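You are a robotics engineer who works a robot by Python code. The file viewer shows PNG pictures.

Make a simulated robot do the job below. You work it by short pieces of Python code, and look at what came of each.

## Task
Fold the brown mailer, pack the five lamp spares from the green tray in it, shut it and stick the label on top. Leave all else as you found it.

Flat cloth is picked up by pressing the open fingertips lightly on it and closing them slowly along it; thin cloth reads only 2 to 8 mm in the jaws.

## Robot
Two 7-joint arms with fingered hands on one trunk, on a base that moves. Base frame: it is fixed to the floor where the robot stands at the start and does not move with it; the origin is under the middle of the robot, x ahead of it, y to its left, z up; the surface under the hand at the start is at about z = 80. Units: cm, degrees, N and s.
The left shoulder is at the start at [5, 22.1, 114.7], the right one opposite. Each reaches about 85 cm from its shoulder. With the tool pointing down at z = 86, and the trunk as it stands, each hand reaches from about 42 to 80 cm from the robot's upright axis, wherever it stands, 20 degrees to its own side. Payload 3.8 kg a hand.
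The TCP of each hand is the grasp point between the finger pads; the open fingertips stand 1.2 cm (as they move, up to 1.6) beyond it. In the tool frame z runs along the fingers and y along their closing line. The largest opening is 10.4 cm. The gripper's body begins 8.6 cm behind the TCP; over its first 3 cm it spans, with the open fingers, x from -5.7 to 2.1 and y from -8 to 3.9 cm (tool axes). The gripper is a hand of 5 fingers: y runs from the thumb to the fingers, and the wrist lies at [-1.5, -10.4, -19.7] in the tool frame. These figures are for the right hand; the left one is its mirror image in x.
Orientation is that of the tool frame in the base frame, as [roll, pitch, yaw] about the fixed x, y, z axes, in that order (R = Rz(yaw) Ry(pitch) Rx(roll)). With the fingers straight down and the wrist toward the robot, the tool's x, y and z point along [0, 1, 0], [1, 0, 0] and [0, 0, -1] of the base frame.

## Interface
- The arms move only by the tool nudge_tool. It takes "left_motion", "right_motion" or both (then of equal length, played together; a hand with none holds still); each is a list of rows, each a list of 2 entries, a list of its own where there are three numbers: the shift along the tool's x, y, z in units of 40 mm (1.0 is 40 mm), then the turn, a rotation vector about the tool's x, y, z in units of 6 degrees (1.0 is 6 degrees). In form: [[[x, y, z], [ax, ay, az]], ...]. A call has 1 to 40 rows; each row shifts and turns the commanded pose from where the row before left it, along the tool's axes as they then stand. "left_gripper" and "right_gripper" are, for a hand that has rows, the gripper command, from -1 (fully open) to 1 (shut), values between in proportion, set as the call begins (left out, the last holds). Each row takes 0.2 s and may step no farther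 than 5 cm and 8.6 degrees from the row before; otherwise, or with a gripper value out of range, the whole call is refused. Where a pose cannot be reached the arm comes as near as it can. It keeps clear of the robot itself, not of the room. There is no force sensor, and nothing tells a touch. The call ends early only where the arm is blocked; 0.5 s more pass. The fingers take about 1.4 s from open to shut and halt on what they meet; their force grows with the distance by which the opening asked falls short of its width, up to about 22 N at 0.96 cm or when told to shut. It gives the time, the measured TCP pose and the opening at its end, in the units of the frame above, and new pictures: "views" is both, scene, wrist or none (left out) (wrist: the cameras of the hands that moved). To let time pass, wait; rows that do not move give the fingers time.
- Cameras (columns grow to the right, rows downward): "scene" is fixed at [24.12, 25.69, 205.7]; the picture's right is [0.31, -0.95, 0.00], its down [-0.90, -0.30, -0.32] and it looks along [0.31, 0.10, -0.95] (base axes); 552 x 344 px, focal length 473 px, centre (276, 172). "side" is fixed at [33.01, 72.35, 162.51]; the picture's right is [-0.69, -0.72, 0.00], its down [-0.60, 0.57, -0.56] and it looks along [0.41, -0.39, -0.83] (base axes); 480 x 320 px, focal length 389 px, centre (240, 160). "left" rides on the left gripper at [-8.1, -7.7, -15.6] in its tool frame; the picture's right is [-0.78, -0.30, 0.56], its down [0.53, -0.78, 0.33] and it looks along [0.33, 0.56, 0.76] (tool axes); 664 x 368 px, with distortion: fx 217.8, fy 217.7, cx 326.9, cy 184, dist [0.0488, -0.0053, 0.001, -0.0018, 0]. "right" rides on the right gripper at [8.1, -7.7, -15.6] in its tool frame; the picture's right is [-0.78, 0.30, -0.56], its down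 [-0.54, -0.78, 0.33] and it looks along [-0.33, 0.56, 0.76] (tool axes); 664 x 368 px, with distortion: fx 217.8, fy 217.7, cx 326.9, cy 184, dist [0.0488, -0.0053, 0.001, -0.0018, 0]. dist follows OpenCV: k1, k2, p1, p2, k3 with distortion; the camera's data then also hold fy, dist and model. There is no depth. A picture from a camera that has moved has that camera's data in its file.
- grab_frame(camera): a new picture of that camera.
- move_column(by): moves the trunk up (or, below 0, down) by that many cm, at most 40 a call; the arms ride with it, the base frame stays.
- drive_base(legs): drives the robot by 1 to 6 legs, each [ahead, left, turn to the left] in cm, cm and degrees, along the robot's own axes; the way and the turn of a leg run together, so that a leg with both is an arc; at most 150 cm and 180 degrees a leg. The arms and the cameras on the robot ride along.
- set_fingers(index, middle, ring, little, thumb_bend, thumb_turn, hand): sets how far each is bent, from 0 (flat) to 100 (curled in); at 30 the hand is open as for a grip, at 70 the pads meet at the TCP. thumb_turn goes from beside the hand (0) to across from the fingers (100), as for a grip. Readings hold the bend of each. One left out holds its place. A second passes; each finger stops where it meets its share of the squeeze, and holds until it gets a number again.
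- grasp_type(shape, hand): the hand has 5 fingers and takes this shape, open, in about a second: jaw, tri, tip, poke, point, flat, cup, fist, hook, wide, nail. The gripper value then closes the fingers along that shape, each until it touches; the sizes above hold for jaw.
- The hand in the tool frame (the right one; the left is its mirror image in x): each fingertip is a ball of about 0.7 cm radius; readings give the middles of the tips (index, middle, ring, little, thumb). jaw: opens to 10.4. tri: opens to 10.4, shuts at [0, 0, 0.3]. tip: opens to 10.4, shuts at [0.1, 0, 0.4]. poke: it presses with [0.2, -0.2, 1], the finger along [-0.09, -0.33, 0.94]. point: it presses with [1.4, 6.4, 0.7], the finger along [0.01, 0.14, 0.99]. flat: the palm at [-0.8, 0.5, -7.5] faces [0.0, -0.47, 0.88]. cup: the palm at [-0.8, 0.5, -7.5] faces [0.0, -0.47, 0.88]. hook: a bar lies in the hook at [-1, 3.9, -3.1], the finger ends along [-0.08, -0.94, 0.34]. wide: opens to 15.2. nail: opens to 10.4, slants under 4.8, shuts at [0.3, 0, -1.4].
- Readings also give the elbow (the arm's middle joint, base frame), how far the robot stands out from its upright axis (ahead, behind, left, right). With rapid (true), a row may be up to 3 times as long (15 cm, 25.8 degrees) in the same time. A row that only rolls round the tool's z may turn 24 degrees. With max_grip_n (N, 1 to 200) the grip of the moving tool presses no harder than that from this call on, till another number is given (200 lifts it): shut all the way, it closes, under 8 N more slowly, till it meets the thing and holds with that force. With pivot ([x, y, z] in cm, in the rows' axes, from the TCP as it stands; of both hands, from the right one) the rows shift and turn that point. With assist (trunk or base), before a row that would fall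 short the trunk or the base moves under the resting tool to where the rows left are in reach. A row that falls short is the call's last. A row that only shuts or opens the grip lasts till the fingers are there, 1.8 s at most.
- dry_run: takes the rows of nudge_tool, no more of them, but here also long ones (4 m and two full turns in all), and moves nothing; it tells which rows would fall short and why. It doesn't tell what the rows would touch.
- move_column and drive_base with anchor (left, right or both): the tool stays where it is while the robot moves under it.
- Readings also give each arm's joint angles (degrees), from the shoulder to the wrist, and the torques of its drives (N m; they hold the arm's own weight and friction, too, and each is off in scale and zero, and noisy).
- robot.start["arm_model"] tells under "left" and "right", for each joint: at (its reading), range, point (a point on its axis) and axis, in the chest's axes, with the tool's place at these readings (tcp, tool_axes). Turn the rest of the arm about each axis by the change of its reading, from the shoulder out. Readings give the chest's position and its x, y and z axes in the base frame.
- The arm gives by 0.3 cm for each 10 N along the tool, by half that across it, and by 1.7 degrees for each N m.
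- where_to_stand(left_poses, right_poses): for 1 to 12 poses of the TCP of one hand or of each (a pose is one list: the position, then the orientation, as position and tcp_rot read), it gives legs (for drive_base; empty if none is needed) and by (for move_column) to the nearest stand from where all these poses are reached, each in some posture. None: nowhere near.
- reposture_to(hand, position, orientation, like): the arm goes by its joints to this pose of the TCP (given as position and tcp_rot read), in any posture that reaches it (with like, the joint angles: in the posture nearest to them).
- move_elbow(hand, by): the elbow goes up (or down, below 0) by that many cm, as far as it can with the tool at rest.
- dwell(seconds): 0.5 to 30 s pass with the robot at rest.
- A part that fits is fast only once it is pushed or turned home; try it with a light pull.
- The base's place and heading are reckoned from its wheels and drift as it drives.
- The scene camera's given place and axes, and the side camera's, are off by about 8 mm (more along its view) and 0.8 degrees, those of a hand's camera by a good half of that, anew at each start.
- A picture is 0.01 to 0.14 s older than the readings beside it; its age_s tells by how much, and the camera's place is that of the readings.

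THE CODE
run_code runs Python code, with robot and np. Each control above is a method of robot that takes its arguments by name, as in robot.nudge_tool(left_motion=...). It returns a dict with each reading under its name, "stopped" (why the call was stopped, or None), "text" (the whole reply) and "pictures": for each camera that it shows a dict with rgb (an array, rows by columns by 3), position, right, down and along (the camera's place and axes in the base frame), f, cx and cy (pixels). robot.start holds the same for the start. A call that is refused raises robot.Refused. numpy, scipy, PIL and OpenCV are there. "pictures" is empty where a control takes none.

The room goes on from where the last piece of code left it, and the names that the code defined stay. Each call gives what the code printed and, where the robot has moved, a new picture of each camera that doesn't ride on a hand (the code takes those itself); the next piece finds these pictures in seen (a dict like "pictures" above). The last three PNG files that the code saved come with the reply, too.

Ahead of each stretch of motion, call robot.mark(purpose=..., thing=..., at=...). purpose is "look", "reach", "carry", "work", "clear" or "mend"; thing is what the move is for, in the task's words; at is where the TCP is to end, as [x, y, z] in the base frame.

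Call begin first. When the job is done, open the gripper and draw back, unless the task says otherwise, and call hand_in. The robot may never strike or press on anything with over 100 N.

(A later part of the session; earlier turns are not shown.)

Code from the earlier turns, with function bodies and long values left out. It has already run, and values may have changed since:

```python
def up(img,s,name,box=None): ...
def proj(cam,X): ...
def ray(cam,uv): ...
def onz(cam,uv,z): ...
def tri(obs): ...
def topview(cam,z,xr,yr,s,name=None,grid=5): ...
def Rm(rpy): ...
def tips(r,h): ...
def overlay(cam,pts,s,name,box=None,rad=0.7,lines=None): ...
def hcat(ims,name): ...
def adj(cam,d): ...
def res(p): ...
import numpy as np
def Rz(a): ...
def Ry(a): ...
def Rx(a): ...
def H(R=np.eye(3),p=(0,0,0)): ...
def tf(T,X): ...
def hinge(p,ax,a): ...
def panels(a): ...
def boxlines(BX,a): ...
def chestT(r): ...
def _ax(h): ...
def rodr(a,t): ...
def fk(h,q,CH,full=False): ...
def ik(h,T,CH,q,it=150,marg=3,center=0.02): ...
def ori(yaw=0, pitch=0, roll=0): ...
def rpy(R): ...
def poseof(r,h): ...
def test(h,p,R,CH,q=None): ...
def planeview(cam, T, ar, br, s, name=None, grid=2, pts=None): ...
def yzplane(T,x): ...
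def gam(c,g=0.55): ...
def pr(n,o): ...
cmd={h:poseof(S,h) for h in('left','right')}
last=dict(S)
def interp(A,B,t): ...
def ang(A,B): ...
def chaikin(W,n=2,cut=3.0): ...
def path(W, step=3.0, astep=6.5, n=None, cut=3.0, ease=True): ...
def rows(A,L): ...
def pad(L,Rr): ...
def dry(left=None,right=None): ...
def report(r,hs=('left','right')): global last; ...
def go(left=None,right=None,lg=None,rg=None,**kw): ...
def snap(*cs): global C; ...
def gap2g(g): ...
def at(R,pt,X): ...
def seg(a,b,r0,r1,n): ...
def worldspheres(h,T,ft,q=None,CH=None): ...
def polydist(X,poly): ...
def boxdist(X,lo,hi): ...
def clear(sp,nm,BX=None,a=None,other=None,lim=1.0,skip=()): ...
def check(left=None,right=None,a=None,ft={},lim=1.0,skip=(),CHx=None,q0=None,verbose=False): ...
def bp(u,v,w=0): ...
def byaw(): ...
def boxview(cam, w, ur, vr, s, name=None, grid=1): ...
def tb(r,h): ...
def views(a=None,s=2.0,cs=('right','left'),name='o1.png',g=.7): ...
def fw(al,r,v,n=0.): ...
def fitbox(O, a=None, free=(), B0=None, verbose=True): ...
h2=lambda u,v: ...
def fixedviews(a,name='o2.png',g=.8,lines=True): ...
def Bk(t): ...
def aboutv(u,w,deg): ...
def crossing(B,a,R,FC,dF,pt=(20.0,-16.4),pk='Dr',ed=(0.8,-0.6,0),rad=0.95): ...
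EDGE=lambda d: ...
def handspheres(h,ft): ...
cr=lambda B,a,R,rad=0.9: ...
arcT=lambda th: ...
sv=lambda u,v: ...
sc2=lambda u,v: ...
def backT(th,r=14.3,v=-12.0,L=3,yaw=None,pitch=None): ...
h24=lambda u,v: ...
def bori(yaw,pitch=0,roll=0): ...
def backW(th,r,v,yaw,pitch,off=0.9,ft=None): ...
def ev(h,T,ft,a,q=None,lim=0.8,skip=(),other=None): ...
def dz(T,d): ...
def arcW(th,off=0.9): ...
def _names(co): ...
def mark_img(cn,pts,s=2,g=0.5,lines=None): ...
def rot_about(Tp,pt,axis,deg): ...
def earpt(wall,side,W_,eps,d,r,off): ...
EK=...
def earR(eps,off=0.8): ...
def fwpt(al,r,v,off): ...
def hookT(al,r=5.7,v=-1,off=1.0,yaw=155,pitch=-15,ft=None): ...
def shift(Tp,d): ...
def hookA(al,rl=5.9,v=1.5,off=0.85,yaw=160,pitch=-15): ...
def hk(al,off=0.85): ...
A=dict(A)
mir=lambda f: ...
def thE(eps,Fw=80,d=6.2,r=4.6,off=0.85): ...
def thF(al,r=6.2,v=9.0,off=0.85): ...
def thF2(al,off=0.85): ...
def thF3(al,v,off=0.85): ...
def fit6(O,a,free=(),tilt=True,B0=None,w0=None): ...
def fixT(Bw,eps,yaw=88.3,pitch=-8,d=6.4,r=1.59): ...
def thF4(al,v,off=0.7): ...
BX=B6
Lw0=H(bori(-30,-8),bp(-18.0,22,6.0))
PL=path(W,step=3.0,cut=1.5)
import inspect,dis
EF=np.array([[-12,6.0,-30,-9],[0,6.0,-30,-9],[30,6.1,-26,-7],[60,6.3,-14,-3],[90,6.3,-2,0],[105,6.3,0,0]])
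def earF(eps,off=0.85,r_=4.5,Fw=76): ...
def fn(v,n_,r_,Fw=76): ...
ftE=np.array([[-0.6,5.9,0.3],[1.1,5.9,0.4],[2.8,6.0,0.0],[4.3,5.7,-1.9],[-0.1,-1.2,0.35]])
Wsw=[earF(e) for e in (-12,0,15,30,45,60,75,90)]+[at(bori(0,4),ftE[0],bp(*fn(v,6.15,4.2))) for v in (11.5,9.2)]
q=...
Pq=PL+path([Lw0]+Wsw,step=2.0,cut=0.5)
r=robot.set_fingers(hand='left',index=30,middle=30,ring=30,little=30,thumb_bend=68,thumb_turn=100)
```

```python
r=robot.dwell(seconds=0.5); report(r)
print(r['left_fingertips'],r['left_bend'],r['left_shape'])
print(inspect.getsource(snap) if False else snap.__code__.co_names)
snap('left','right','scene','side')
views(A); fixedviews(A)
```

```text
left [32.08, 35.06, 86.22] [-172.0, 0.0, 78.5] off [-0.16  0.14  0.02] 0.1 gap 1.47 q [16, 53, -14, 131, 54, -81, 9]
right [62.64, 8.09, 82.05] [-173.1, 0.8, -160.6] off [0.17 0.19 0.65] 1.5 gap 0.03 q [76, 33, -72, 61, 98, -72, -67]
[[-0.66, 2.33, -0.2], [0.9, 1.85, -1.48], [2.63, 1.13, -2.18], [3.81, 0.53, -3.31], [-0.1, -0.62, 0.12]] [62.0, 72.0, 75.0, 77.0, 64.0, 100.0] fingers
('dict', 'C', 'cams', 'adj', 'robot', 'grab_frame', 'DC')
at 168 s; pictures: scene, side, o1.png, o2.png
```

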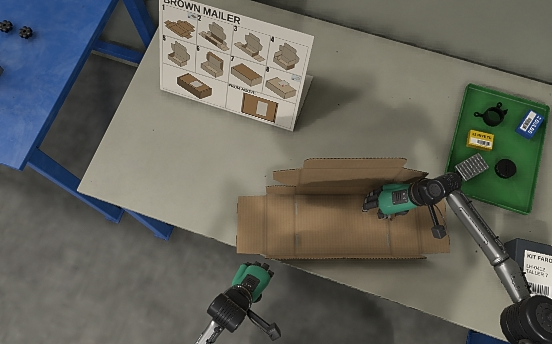

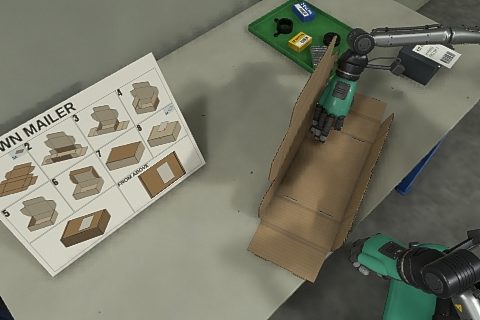

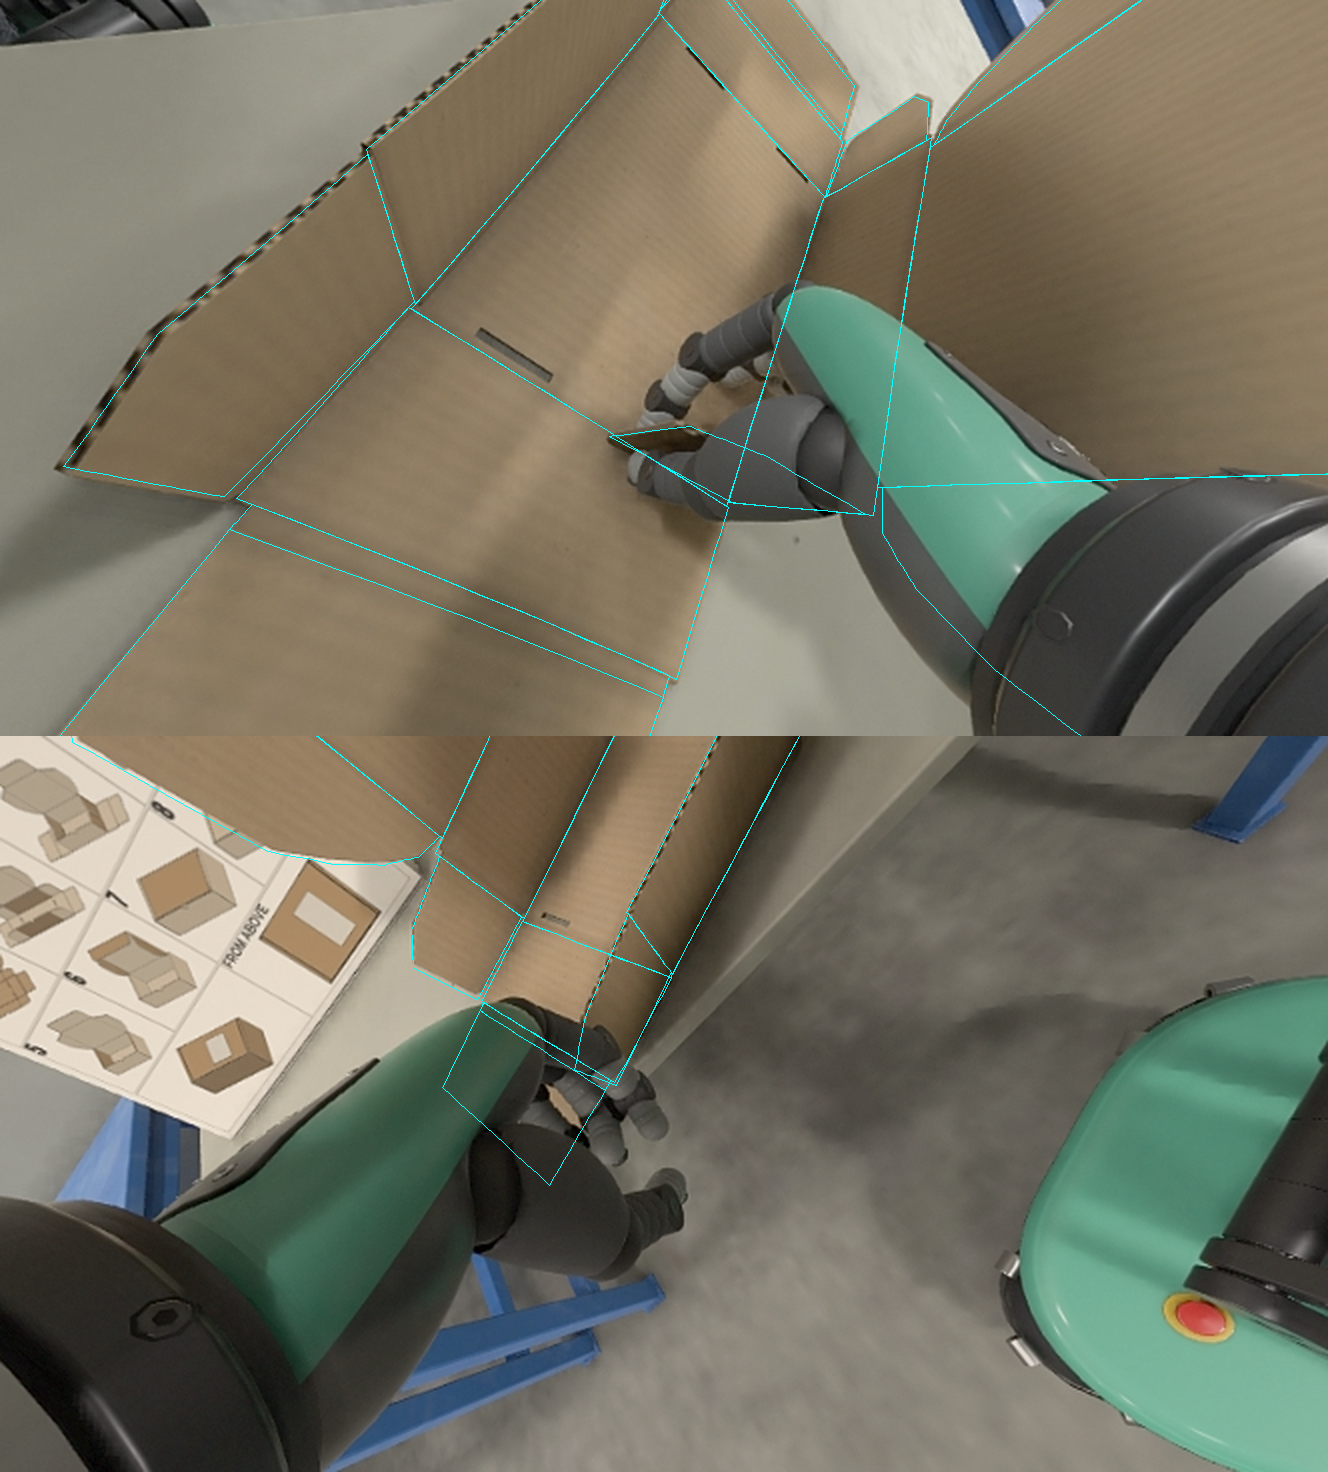

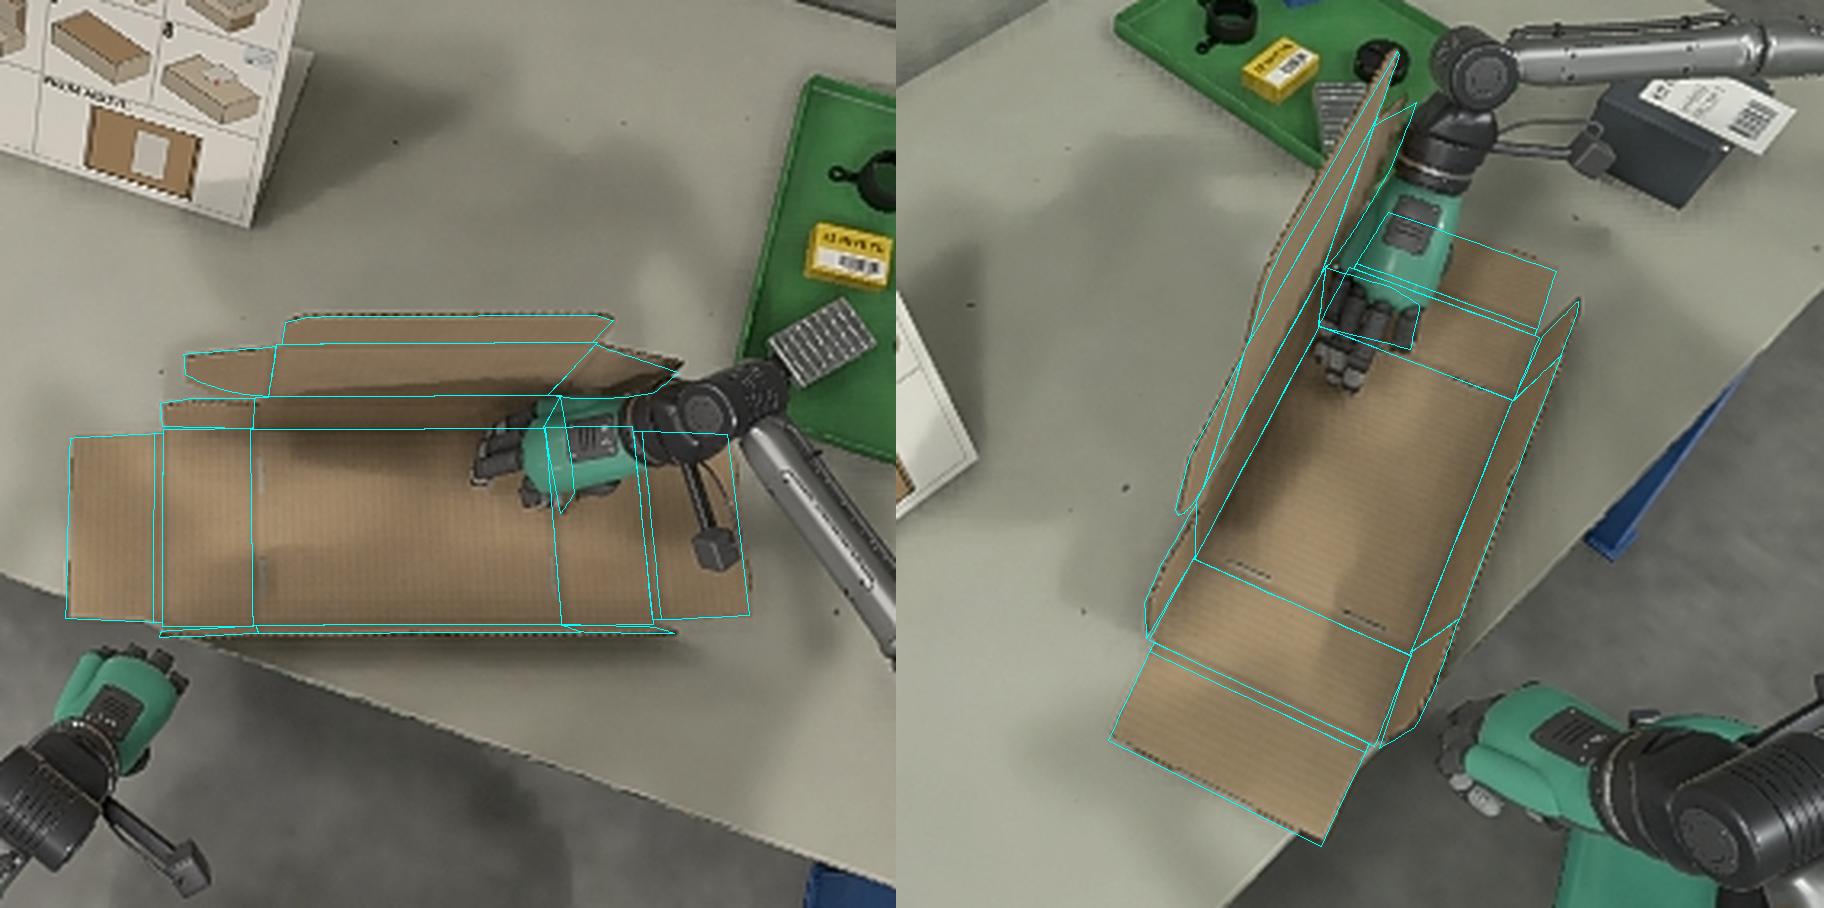

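```python
Tq=shift(earF(-12),(-0.4,0,0))
r=go(left=path([cmd['left'],Tq],n=5),max_grip_n=200)
print(r['left_fingertips'],r['left_bend'],r['left_shape']); print(tb(r,'left'))
```

```text
>> None ["left joints allow a turn about the tool's z of: [190.0, -60.0]"]
left [33.43, 34.99, 85.41] [-171.0, -0.1, 78.6] off [-0.18 -0.03  0.13] 0.1 gap 4.25 q [20, 51, -18, 127, 53, -82, 8]
right [62.64, 8.09, 82.05] [-173.1, 0.8, -160.6] off [0.17 0.19 0.65] 1.5 gap 0.03 q [76, 33, -72, 61, 98, -72, -67]
[[-0.52, 4.6, 0.5], [1.11, 5.39, 0.29], [2.71, 4.3, -0.07], [3.93, 2.77, -1.71], [-0.01, -1.04, 0.34]] [39.0, 34.0, 43.0, 58.0, 68.0, 100.0] fingers
[[-13.24  19.01   4.  ]
 [-11.72  20.01   4.08]
 [-11.8   21.91   4.61]
 [-12.28  23.59   6.47]
 [-17.79  22.21   5.04]]
at 171 s; pictures: scene, side
```

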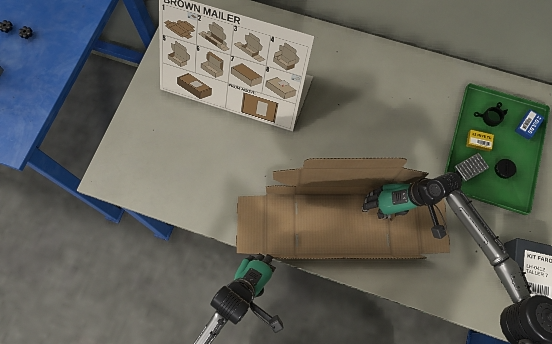

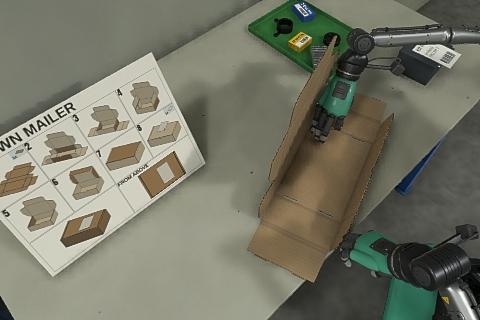

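```python
robot.mark(purpose='work',thing='front-left ear of the brown mailer',at=Wsw[-1][:3,3].round(1).tolist())
Pq=path([cmd['left']]+Wsw,n=18,cut=0.4)
r=go(left=Pq)
print(r['left_fingertips'],r['left_bend'],r['left_shape']); print(tb(r,'left'))
snap('left','right','scene','side')
views(dict(A,Fl=125)); fixedviews(dict(A,Fl=125))
```

```text
>> None ["left joints allow a turn about the tool's z of: [230.0, -60.0]"]
left [44.14, 26.27, 85.58] [176.0, 0.2, 108.6] off [-0.13  0.18 -0.07] 0.2 gap 5.67 q [32, 26, -40, 121, 10, -90, 44]
right [62.64, 8.09, 82.05] [-173.1, 0.8, -160.6] off [0.17 0.19 0.65] 1.5 gap 0.03 q [76, 33, -72, 61, 98, -72, -67]
[[-0.13, 6.12, 0.11], [1.08, 5.9, 0.43], [2.73, 5.96, 0.06], [4.23, 5.4, -1.74], [-0.01, -1.04, 0.34]] [29.0, 30.0, 30.0, 34.0, 69.0, 100.0] fingers
[[ -3.35   9.88   5.7 ]
 [ -3.55  11.09   5.36]
 [ -3.52  12.74   5.73]
 [ -4.21  14.25   7.48]
 [-10.48  10.     4.97]]
at 175 s; pictures: scene, side, o1.png, o2.png
```

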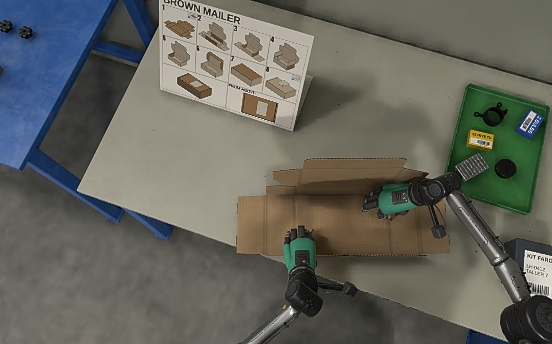

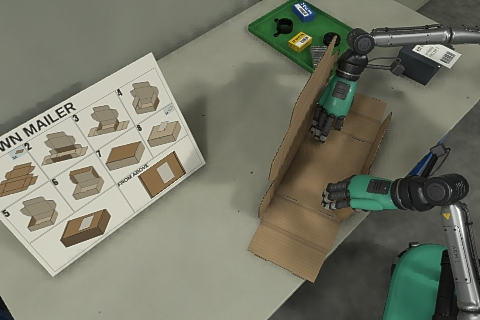

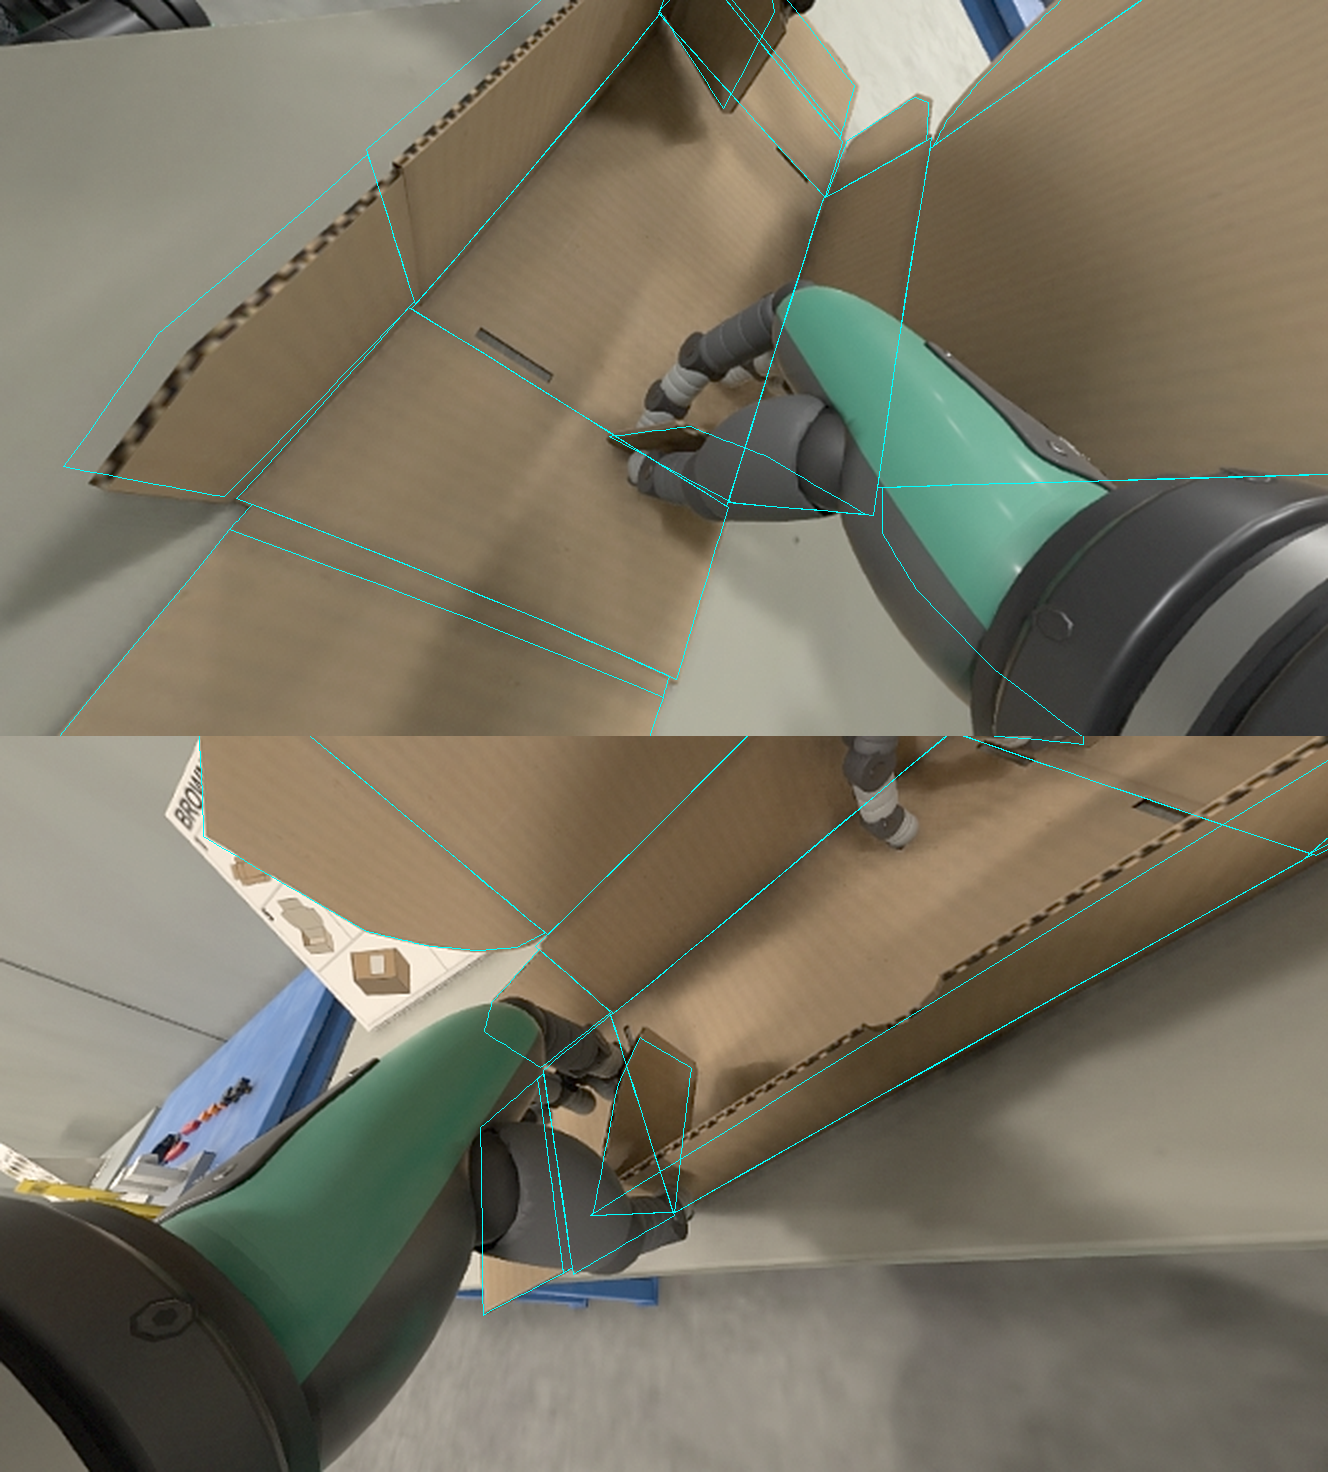

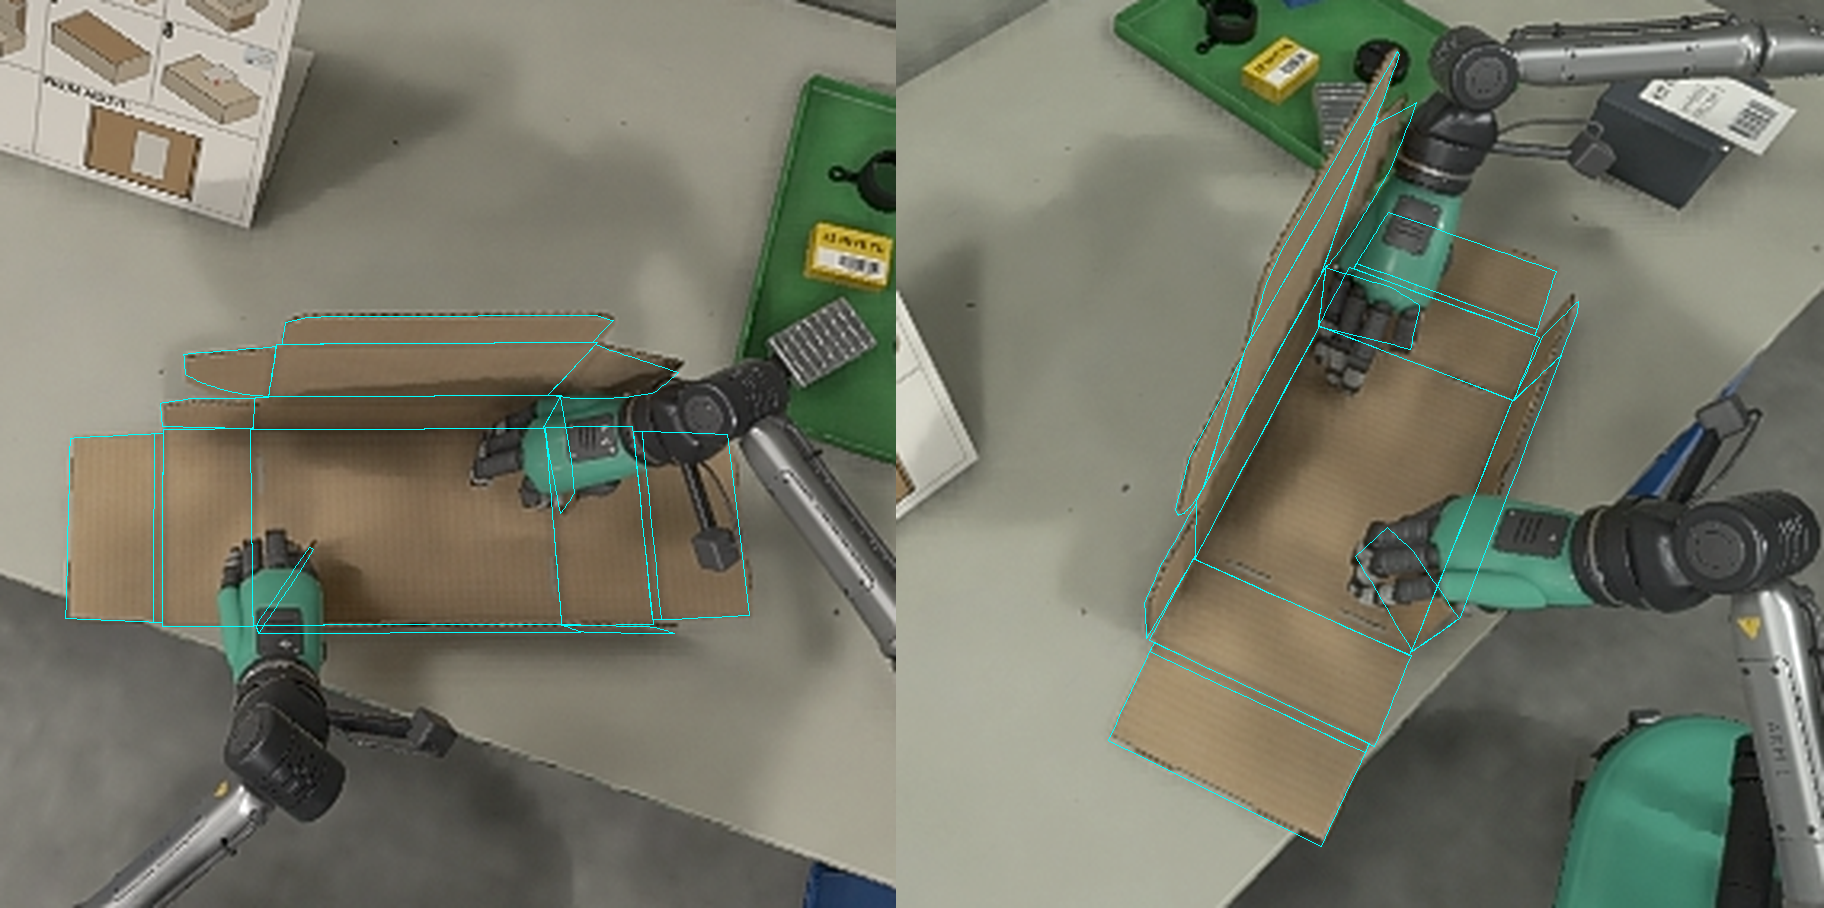

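```python
r=go(left=path([cmd['left'],shift(cmd['left'],(0,-1.0,0))],n=2))
r=robot.set_fingers(hand='left',index=48,middle=48); report(r)
print(r['left_fingertips'],r['left_bend'],r['left_shape']); print(tb(r,'left'))
snap('left','right','scene','side')
views(dict(A,Fl=143))
```

```text
>> None ["left joints allow a turn about the tool's z of: [230.0, -60.0]"]
left [44.5, 25.25, 85.75] [176.0, 0.2, 108.6] off [-0.08  0.11  0.1 ] 0.2 gap 5.38 q [33, 25, -41, 120, 8, -91, 44]
right [62.64, 8.09, 82.05] [-173.1, 0.8, -160.6] off [0.17 0.19 0.65] 1.5 gap 0.03 q [76, 33, -72, 61, 98, -72, -67]
left [44.49, 25.29, 85.72] [176.0, 0.2, 108.6] off [-0.09  0.15  0.07] 0.2 gap 4.28 q [33, 25, -41, 120, 8, -91, 44]
right [62.64, 8.09, 82.05] [-173.1, 0.8, -160.6] off [0.17 0.19 0.65] 1.5 gap 0.03 q [76, 33, -72, 61, 98, -72, -67]
[[-1.12, 4.58, 0.61], [1.05, 3.63, 0.34], [2.73, 5.96, 0.06], [4.23, 5.4, -1.74], [-0.02, -1.19, 0.21]] [38.0, 48.0, 30.0, 34.0, 67.0, 100.0] fingers
[[ -4.84   7.85   5.23]
 [ -5.8   10.02   5.43]
 [ -3.5   11.7    5.87]
 [ -4.19  13.21   7.62]
 [-10.62   8.95   5.23]]
at 177 s; pictures: scene, side, o1.png
```

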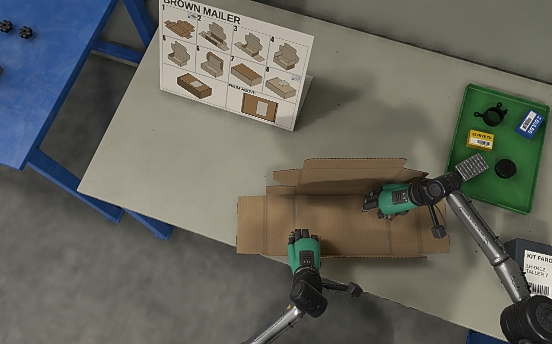

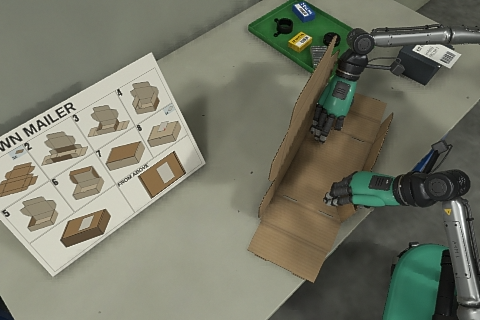

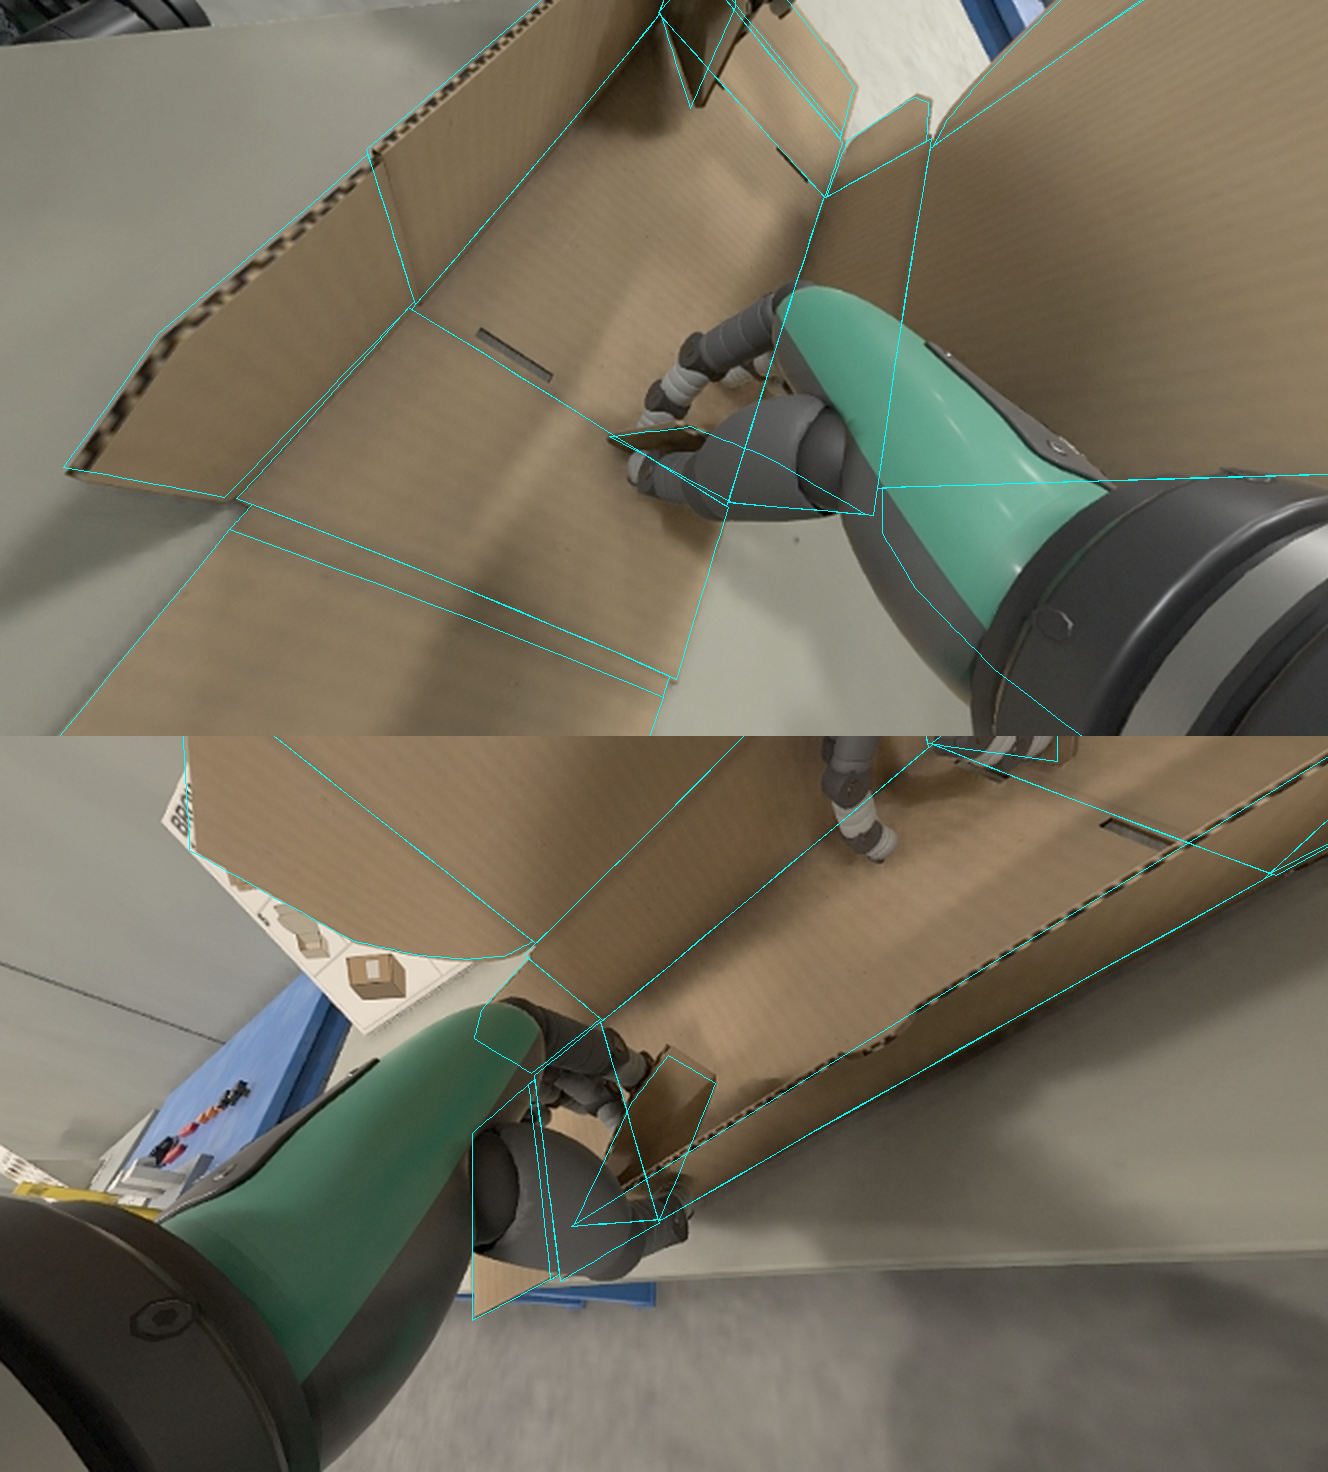

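```python
ft22=np.array([[-0.64,7.1,-0.45],[1.12,7.15,-0.35],[2.75,7.25,-0.7],[4.4,6.8,-2.8],[-0.02,-1.05,0.34]])
ftc=np.array([[-0.6,3.6,0.45],[1.05,3.63,0.34],[2.73,5.96,0.06],[4.23,5.4,-1.74],[-0.02,-1.05,0.34]])
EL=np.array([[-12,6.7,-80,8,4.0],[0,6.7,-82,8,4.0],[30,6.5,-86,10,3.8],[60,6.4,-84,12,3.5],[90,6.3,-74,12,3.2],[115,6.3,-58,10,3.2],[143,6.3,-42,8,3.2],[160,6.3,-34,8,3.2]])
def earL(eps,off=0.85,Bw=85.5):
    d,yw_,pt_,r_=[np.interp(eps,EL[:,0],EL[:,i]) for i in (1,2,3,4)]
    return at(bori(yw_,pt_),ft22[0],bp(*earpt('B','l',Bw,eps,d,r_,off)))
oth=worldspheres('right',poseof(last,'right'),np.array(last['right_fingertips']),np.array(last['right_joint angles']),chestT(last))
q=None
for e in (-12,0,15,30,45,60,75,90,115,130,143):
    Tq=earL(e); a=dict(A,Fl=76,Bl=max(e,-2))
    print(e,np.round(tf(np.linalg.inv(BX),tf(Tq,ft22[[0,1,4]])),1).tolist(),end=' ')
    q=ev('left',Tq,ft22,a,q,lim=1.2,other=oth)
```

```text
-12 [[11.0, 18.9, 3.8], [12.7, 19.2, 3.7], [10.2, 26.9, 1.9]]   e3.8 [77, 18, -37, 20, 85, -82, -94] Bl/index 0.7; table/thumb_tip 1.2
0 [[9.6, 19.3, 3.9], [11.4, 19.4, 3.8], [9.1, 27.2, 2.0]]   e3.3 [77, 18, -38, 20, 85, -84, -95] Bl/index -0.4; Bl/index_tip 0.1
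15 [[7.9, 19.1, 4.0], [9.6, 19.3, 3.9], [7.7, 27.1, 1.9]]   e2.7 [77, 19, -37, 20, 86, -86, -97] Bl/index -0.1; Bl/index_tip 0.1; Il/thumb_tip 1.1
30 [[6.2, 18.6, 4.0], [8.0, 18.7, 3.9], [6.3, 26.5, 1.8]]   e2.0 [76, 19, -37, 20, 87, -88, -99] Bl/index_tip 0.1; Bl/index 0.1; Il/thumb_tip 1.0; table/thumb_tip 1.1
45 [[4.8, 17.7, 3.9], [6.5, 17.8, 3.9], [4.7, 25.6, 1.6]]   e0.7 [76, 18, -35, 19, 87, -88, -99] Bl/index_tip 0.1; Bl/index 0.2; Il/thumb_tip 0.8; table/thumb_tip 0.9
60 [[3.6, 16.5, 3.9], [5.4, 16.6, 3.8], [3.4, 24.3, 1.4]]   e0.0 [70, 21, -34, 29, 88, -88, -94] Bl/index_tip 0.1; Bl/index 0.3; Il/thumb_tip 0.6; table/thumb_tip 0.7; Bl/middle_tip 1.0
75 [[2.8, 15.0, 3.8], [4.6, 15.3, 3.7], [1.9, 22.8, 1.3]]   e0.0 [60, 27, -32, 50, 89, -82, -80] Bl/index_tip 0.1; Bl/index 0.4; Il/thumb_tip 0.6; table/thumb_tip 0.6; Bl/middle_tip 0.8; Bl/middle 1.0; Il/thumb 1.2
90 [[2.4, 13.4, 3.7], [4.1, 13.8, 3.6], [0.9, 21.1, 1.2]]   e0.0 [54, 30, -32, 62, 88, -77, -71] Bl/index_tip 0.1; Sl/thumb_tip 0.4; Il/thumb_tip 0.4; Bl/index 0.4; Bl/middle_tip 0.5; table/thumb_tip 0.5; Ol/thumb_tip 0.6; Bl/middle 0.8; Bl/ring_tip 0.9; Il/thumb 1.1; table/thumb 1.1; Bl/ring 1.2; Sl/thumb 1.2
115 [[2.7, 10.7, 3.7], [4.2, 11.5, 3.6], [-1.0, 17.7, 1.5]]   e0.0 [45, 35, -33, 84, 77, -63, -43] Bl/index_tip 0.1; Bl/middle_tip 0.2; Bl/ring_tip 0.4; Bl/index 0.5; Bl/middle 0.5; Bl/ring 0.7; Ol/thumb_tip 0.7; table/thumb_tip 0.8
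130 [[3.3, 9.2, 3.6], [4.7, 10.2, 3.5], [-1.3, 15.6, 1.6]]   e0.0 [43, 35, -35, 90, 67, -59, -27] Bl/ring_tip 0.0; Bl/middle_tip 0.0; Bl/index_tip 0.1; Bl/ring 0.3; Bl/middle 0.3; Bl/index 0.5; Fl/thumb_tip 0.5; Ol/thumb_tip 0.8; table/thumb_tip 0.9; Fl/thumb 0.9; Bl/little_tip 0.9; Bl/little 1.2
143 [[4.2, 8.0, 3.5], [5.5, 9.3, 3.4], [-1.3, 13.8, 1.6]]   e0.0 [43, 34, -37, 93, 56, -58, -14] Fl/thumb -0.9; Bl/ring_tip -0.3; Bl/middle_tip -0.1; Fl/thumb_tip -0.1; Bl/ring -0.1; Bl/index_tip 0.1; Bl/middle 0.1; Bl/little_tip 0.4; Bl/index 0.5; Bl/little 0.7; Ol/thumb_tip 0.8; table/thumb_tip 0.9; B/little_tip 1.0; B/little 1.1; base/thumb_tip 1.1
at 177 s; pictures: none, as the robot has not moved
```

```python
FB=np.array([[0,9.5,-2.2],[14,8.2,-1.4],[22,7.1,-0.45],[30,5.9,0.3],[38,4.7,0.5],[43,4.2,0.45],[48,3.6,0.4],[56,2.3,0.6],[65,1.2,0.35],[73,0.1,-0.15],[82,-0.9,-1.2]])
TB_=np.array([[0,-8.4,-1.5],[30,-6,0.2],[45,-4.2,0.35],[68,-1.05,0.34],[72,-0.7,0.3],[80,0.7,-0.4]])
def ftb(i,m,rg,l,t,h='left'):
    o=[]
    for x,b,dz_,dy_ in ((-0.6,i,0,0),(1.1,m,0.08,0),(2.75,rg,-0.3,0.1),(4.3,l,-2.1,-0.1)):
        o.append([x,np.interp(b,FB[:,0],FB[:,1])+dy_,np.interp(b,FB[:,0],FB[:,2])+dz_])
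    o.append([0,np.interp(t,TB_[:,0],TB_[:,1]),np.interp(t,TB_[:,0],TB_[:,2])])
    o=np.array(o)
    if h=='right': o[:,0]*=-1
    return o
fte=ftb(33,48,56,60,68)
EL=np.array([[-12,6.8,-56,12,4.0],[0,6.8,-57,12,4.0],[30,6.6,-60,12,3.8],[60,6.4,-62,12,3.5],[90,6.3,-62,12,3.3],[115,6.3,-60,12,3.3],[143,6.3,-56,12,3.3],[160,6.3,-54,12,3.3]])
def earL(eps,off=0.85,Bw=85.5):
    d,yw_,pt_,r_=[np.interp(eps,EL[:,0],EL[:,i]) for i in (1,2,3,4)]
    return at(bori(yw_,pt_),fte[0],bp(*earpt('B','l',Bw,eps,d,r_,off)))
q=None
for e in (-12,0,15,30,45,60,75,90,115,130,143):
    Tq=earL(e); a=dict(A,Fl=76,Bl=max(e,-2))
    print(e,np.round(tf(np.linalg.inv(BX),tf(Tq,fte[[0,1,4]])),1).tolist(),end=' ')
    q=ev('left',Tq,fte,a,q,lim=1.5,other=oth)
```

```text
-12 [[11.0, 19.0, 3.8], [11.4, 21.5, 3.3], [7.9, 24.6, 2.5]]   e0.0 [63, 26, -33, 47, 84, -67, -64] Bl/index 0.5; Bl/index_tip 1.2
0 [[9.6, 19.4, 3.9], [10.1, 21.8, 3.4], [6.6, 25.0, 2.6]]   e0.0 [60, 29, -32, 52, 85, -68, -63] Bl/index -0.6; Bl/index_tip 0.1; Bl/middle 0.9; Bl/middle_tip 1.1
15 [[7.8, 19.2, 4.0], [8.4, 21.7, 3.5], [5.0, 25.0, 2.6]]   e0.0 [57, 31, -32, 58, 86, -69, -62] Bl/index -0.4; Bl/index_tip 0.1; Bl/middle 1.2; Bl/middle_tip 1.5
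30 [[6.2, 18.7, 4.0], [6.8, 21.1, 3.5], [3.5, 24.5, 2.7]]   e0.0 [54, 33, -31, 63, 86, -69, -61] Bl/index -0.3; Bl/index_tip 0.1
45 [[4.8, 17.7, 4.0], [5.4, 20.1, 3.5], [2.2, 23.6, 2.6]]   e0.0 [52, 35, -31, 68, 86, -69, -59] Bl/index -0.1; Bl/index_tip 0.1
60 [[3.6, 16.5, 3.9], [4.3, 18.9, 3.4], [1.2, 22.4, 2.6]]   e0.0 [50, 35, -32, 72, 86, -68, -57] Bl/index_tip 0.1; Bl/index 0.1
75 [[2.8, 15.0, 3.9], [3.5, 17.4, 3.4], [0.4, 20.9, 2.5]]   e0.0 [48, 36, -32, 76, 85, -67, -54] Bl/index_tip 0.1; Bl/index 0.2
90 [[2.4, 13.4, 3.8], [3.1, 15.8, 3.3], [-0.0, 19.3, 2.5]]   e0.0 [48, 35, -33, 78, 84, -66, -52] Bl/index_tip 0.1; Bl/index 0.2
115 [[2.7, 10.7, 3.8], [3.2, 13.1, 3.3], [-0.0, 16.5, 2.4]]   e0.0 [47, 34, -35, 81, 80, -63, -46] Bl/index_tip 0.1; Bl/index 0.3; Bl/middle 1.1
130 [[3.4, 9.2, 3.7], [3.8, 11.6, 3.2], [0.5, 14.9, 2.4]]   e0.0 [48, 32, -36, 82, 77, -61, -42] Bl/index_tip 0.1; Bl/index 0.3; Bl/middle 0.8; Fl/thumb 0.9; Fl/thumb_tip 0.9; Bl/ring 0.9
143 [[4.3, 8.0, 3.6], [4.7, 10.5, 3.2], [1.2, 13.6, 2.3]]   e0.0 [49, 31, -37, 81, 74, -60, -39] Bl/index_tip 0.1; Bl/ring 0.2; Bl/index 0.4; Bl/middle 0.5; Bl/little 0.6; B/little 0.8; Fl/thumb 0.9; Dl/little 1.1; Bl/middle_tip 1.2; L/little 1.3
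at 177 s; pictures: none, as the robot has not moved
```

```python
EL[-3:,2]=[-58,-50,-46]
T0=cmd['left']
Wq=[T0,shift(T0,(0,4,0)),shift(T0,(0.3,7.5,0.3))]
P1=path(Wq,n=8,cut=0.3,ease=False)
Wap=shift(earL(-10),(0,3.0,0.3))
P2=path([P1[-1],at(bori(-25,8),fte[0],bp(2,22.5,5.8)),at(bori(-48,12),fte[0],bp(9,23,4.8)),Wap],step=2.6)
aa=lambda i: dict(A,Fl=76)
check(left=P1[5:]+P2,a=dict(A,Fl=76),ft={'left':ftc},lim=1.2)
print(dry(left=P1+P2))
robot.mark(purpose='reach',thing='back-left ear of the brown mailer',at=Wap[:3,3].round(1).tolist())
r=go(left=P1+P2)
r=robot.set_fingers(hand='left',index=33,ring=56,little=60); report(r)
print(r['left_fingertips'],r['left_bend']); print(tb(r,'left'))
snap('left','right','scene','side'); A['Fl']=76
views(A); fixedviews(A)
```

```text
rows 14 ik err {'left': np.float64(0.0), 'right': np.float64(0.0)} end q {'left': [64, 27, -30, 43, 84, -70, -68], 'right': [75, 32, -70, 61, 96, -74, -67]}
  r Dr/wrist -1.64@0; r Dr/flange -0.86@13; l Fl/index -0.84@0; r base/middle_tip -0.75@13; r table/middle_tip -0.67@13; r Dr/palm -0.59@13; r Br/index_tip -0.57@13; l Fl/index_tip -0.51@0; r base/ring_tip -0.45@13; r table/ring_tip -0.37@13; r Br/index 0.19@13; r Or/thumb_tip 0.21@13; r Br/thumb_tip 0.25@13; r table/thumb_tip 0.29@13; r base/middle 0.33@0; r table/middle 0.41@0; r Or/index_tip 0.49@0; r base/ring 0.51@0; r base/index_tip 0.51@13; r table/index_tip 0.57@0; r table/ring 0.59@0; r Br/thumb 0.61@0; l Fl/middle 0.74@0; r base/thumb_tip 0.92@13; r Or/thumb 1.04@13; r base/index 1.06@0; r L/palm 1.06@0; r L/little 1.06@0; l Fl/middle_tip 1.08@0; r table/thumb 1.12@13; r table/index 1.14@0; l F/thumb_tip 1.16@0; l Fl/thumb_tip 1.16@0; r Or/index 1.16@0; r Br/palm 1.17@0
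every row is in reach
left fingertips at the last pose, as now bent (base frame): [[58.4, 44.4, 83.9], [58.9, 46.7, 83.9], [61.7, 46.7, 84.8], [61.8, 48.4, 86.3], [54.5, 48.7, 83.1]]
>> None ["left joints allow a turn about the tool's z of: [10.0, -160.0]"]
left [55.57, 48.18, 83.59] [168.0, 0.1, 52.3] off [0.   0.23 0.03] 0.1 gap 3.84 q [64, 26, -28, 42, 82, -71, -69]
right [62.64, 8.09, 82.05] [-173.1, 0.8, -160.6] off [0.17 0.19 0.65] 1.5 gap 0.03 q [76, 33, -72, 61, 98, -72, -67]
left [55.54, 48.2, 83.58] [168.1, 0.1, 52.4] off [-0.03  0.25  0.02] 0.1 gap 5.14 q [64, 26, -28, 42, 82, -71, -69]
right [62.64, 8.1, 82.05] [-173.1, 0.8, -160.6] off [0.17 0.2  0.65] 1.5 gap 0.03 q [76, 33, -72, 61, 98, -72, -67]
[[-0.65, 5.46, 0.44], [1.05, 3.63, 0.34], [2.81, 2.77, 0.08], [4.7, 3.76, -1.15], [-0.03, -1.06, 0.28]] [32.0, 48.0, 55.0, 46.0, 68.0, 100.0]
[[10.81 22.3   4.08]
 [11.21 24.75  3.79]
 [12.17 26.47  3.87]
 [14.14 26.93  5.27]
 [ 7.75 27.97  2.89]]
at 183 s; pictures: scene, side, o1.png, o2.png
```

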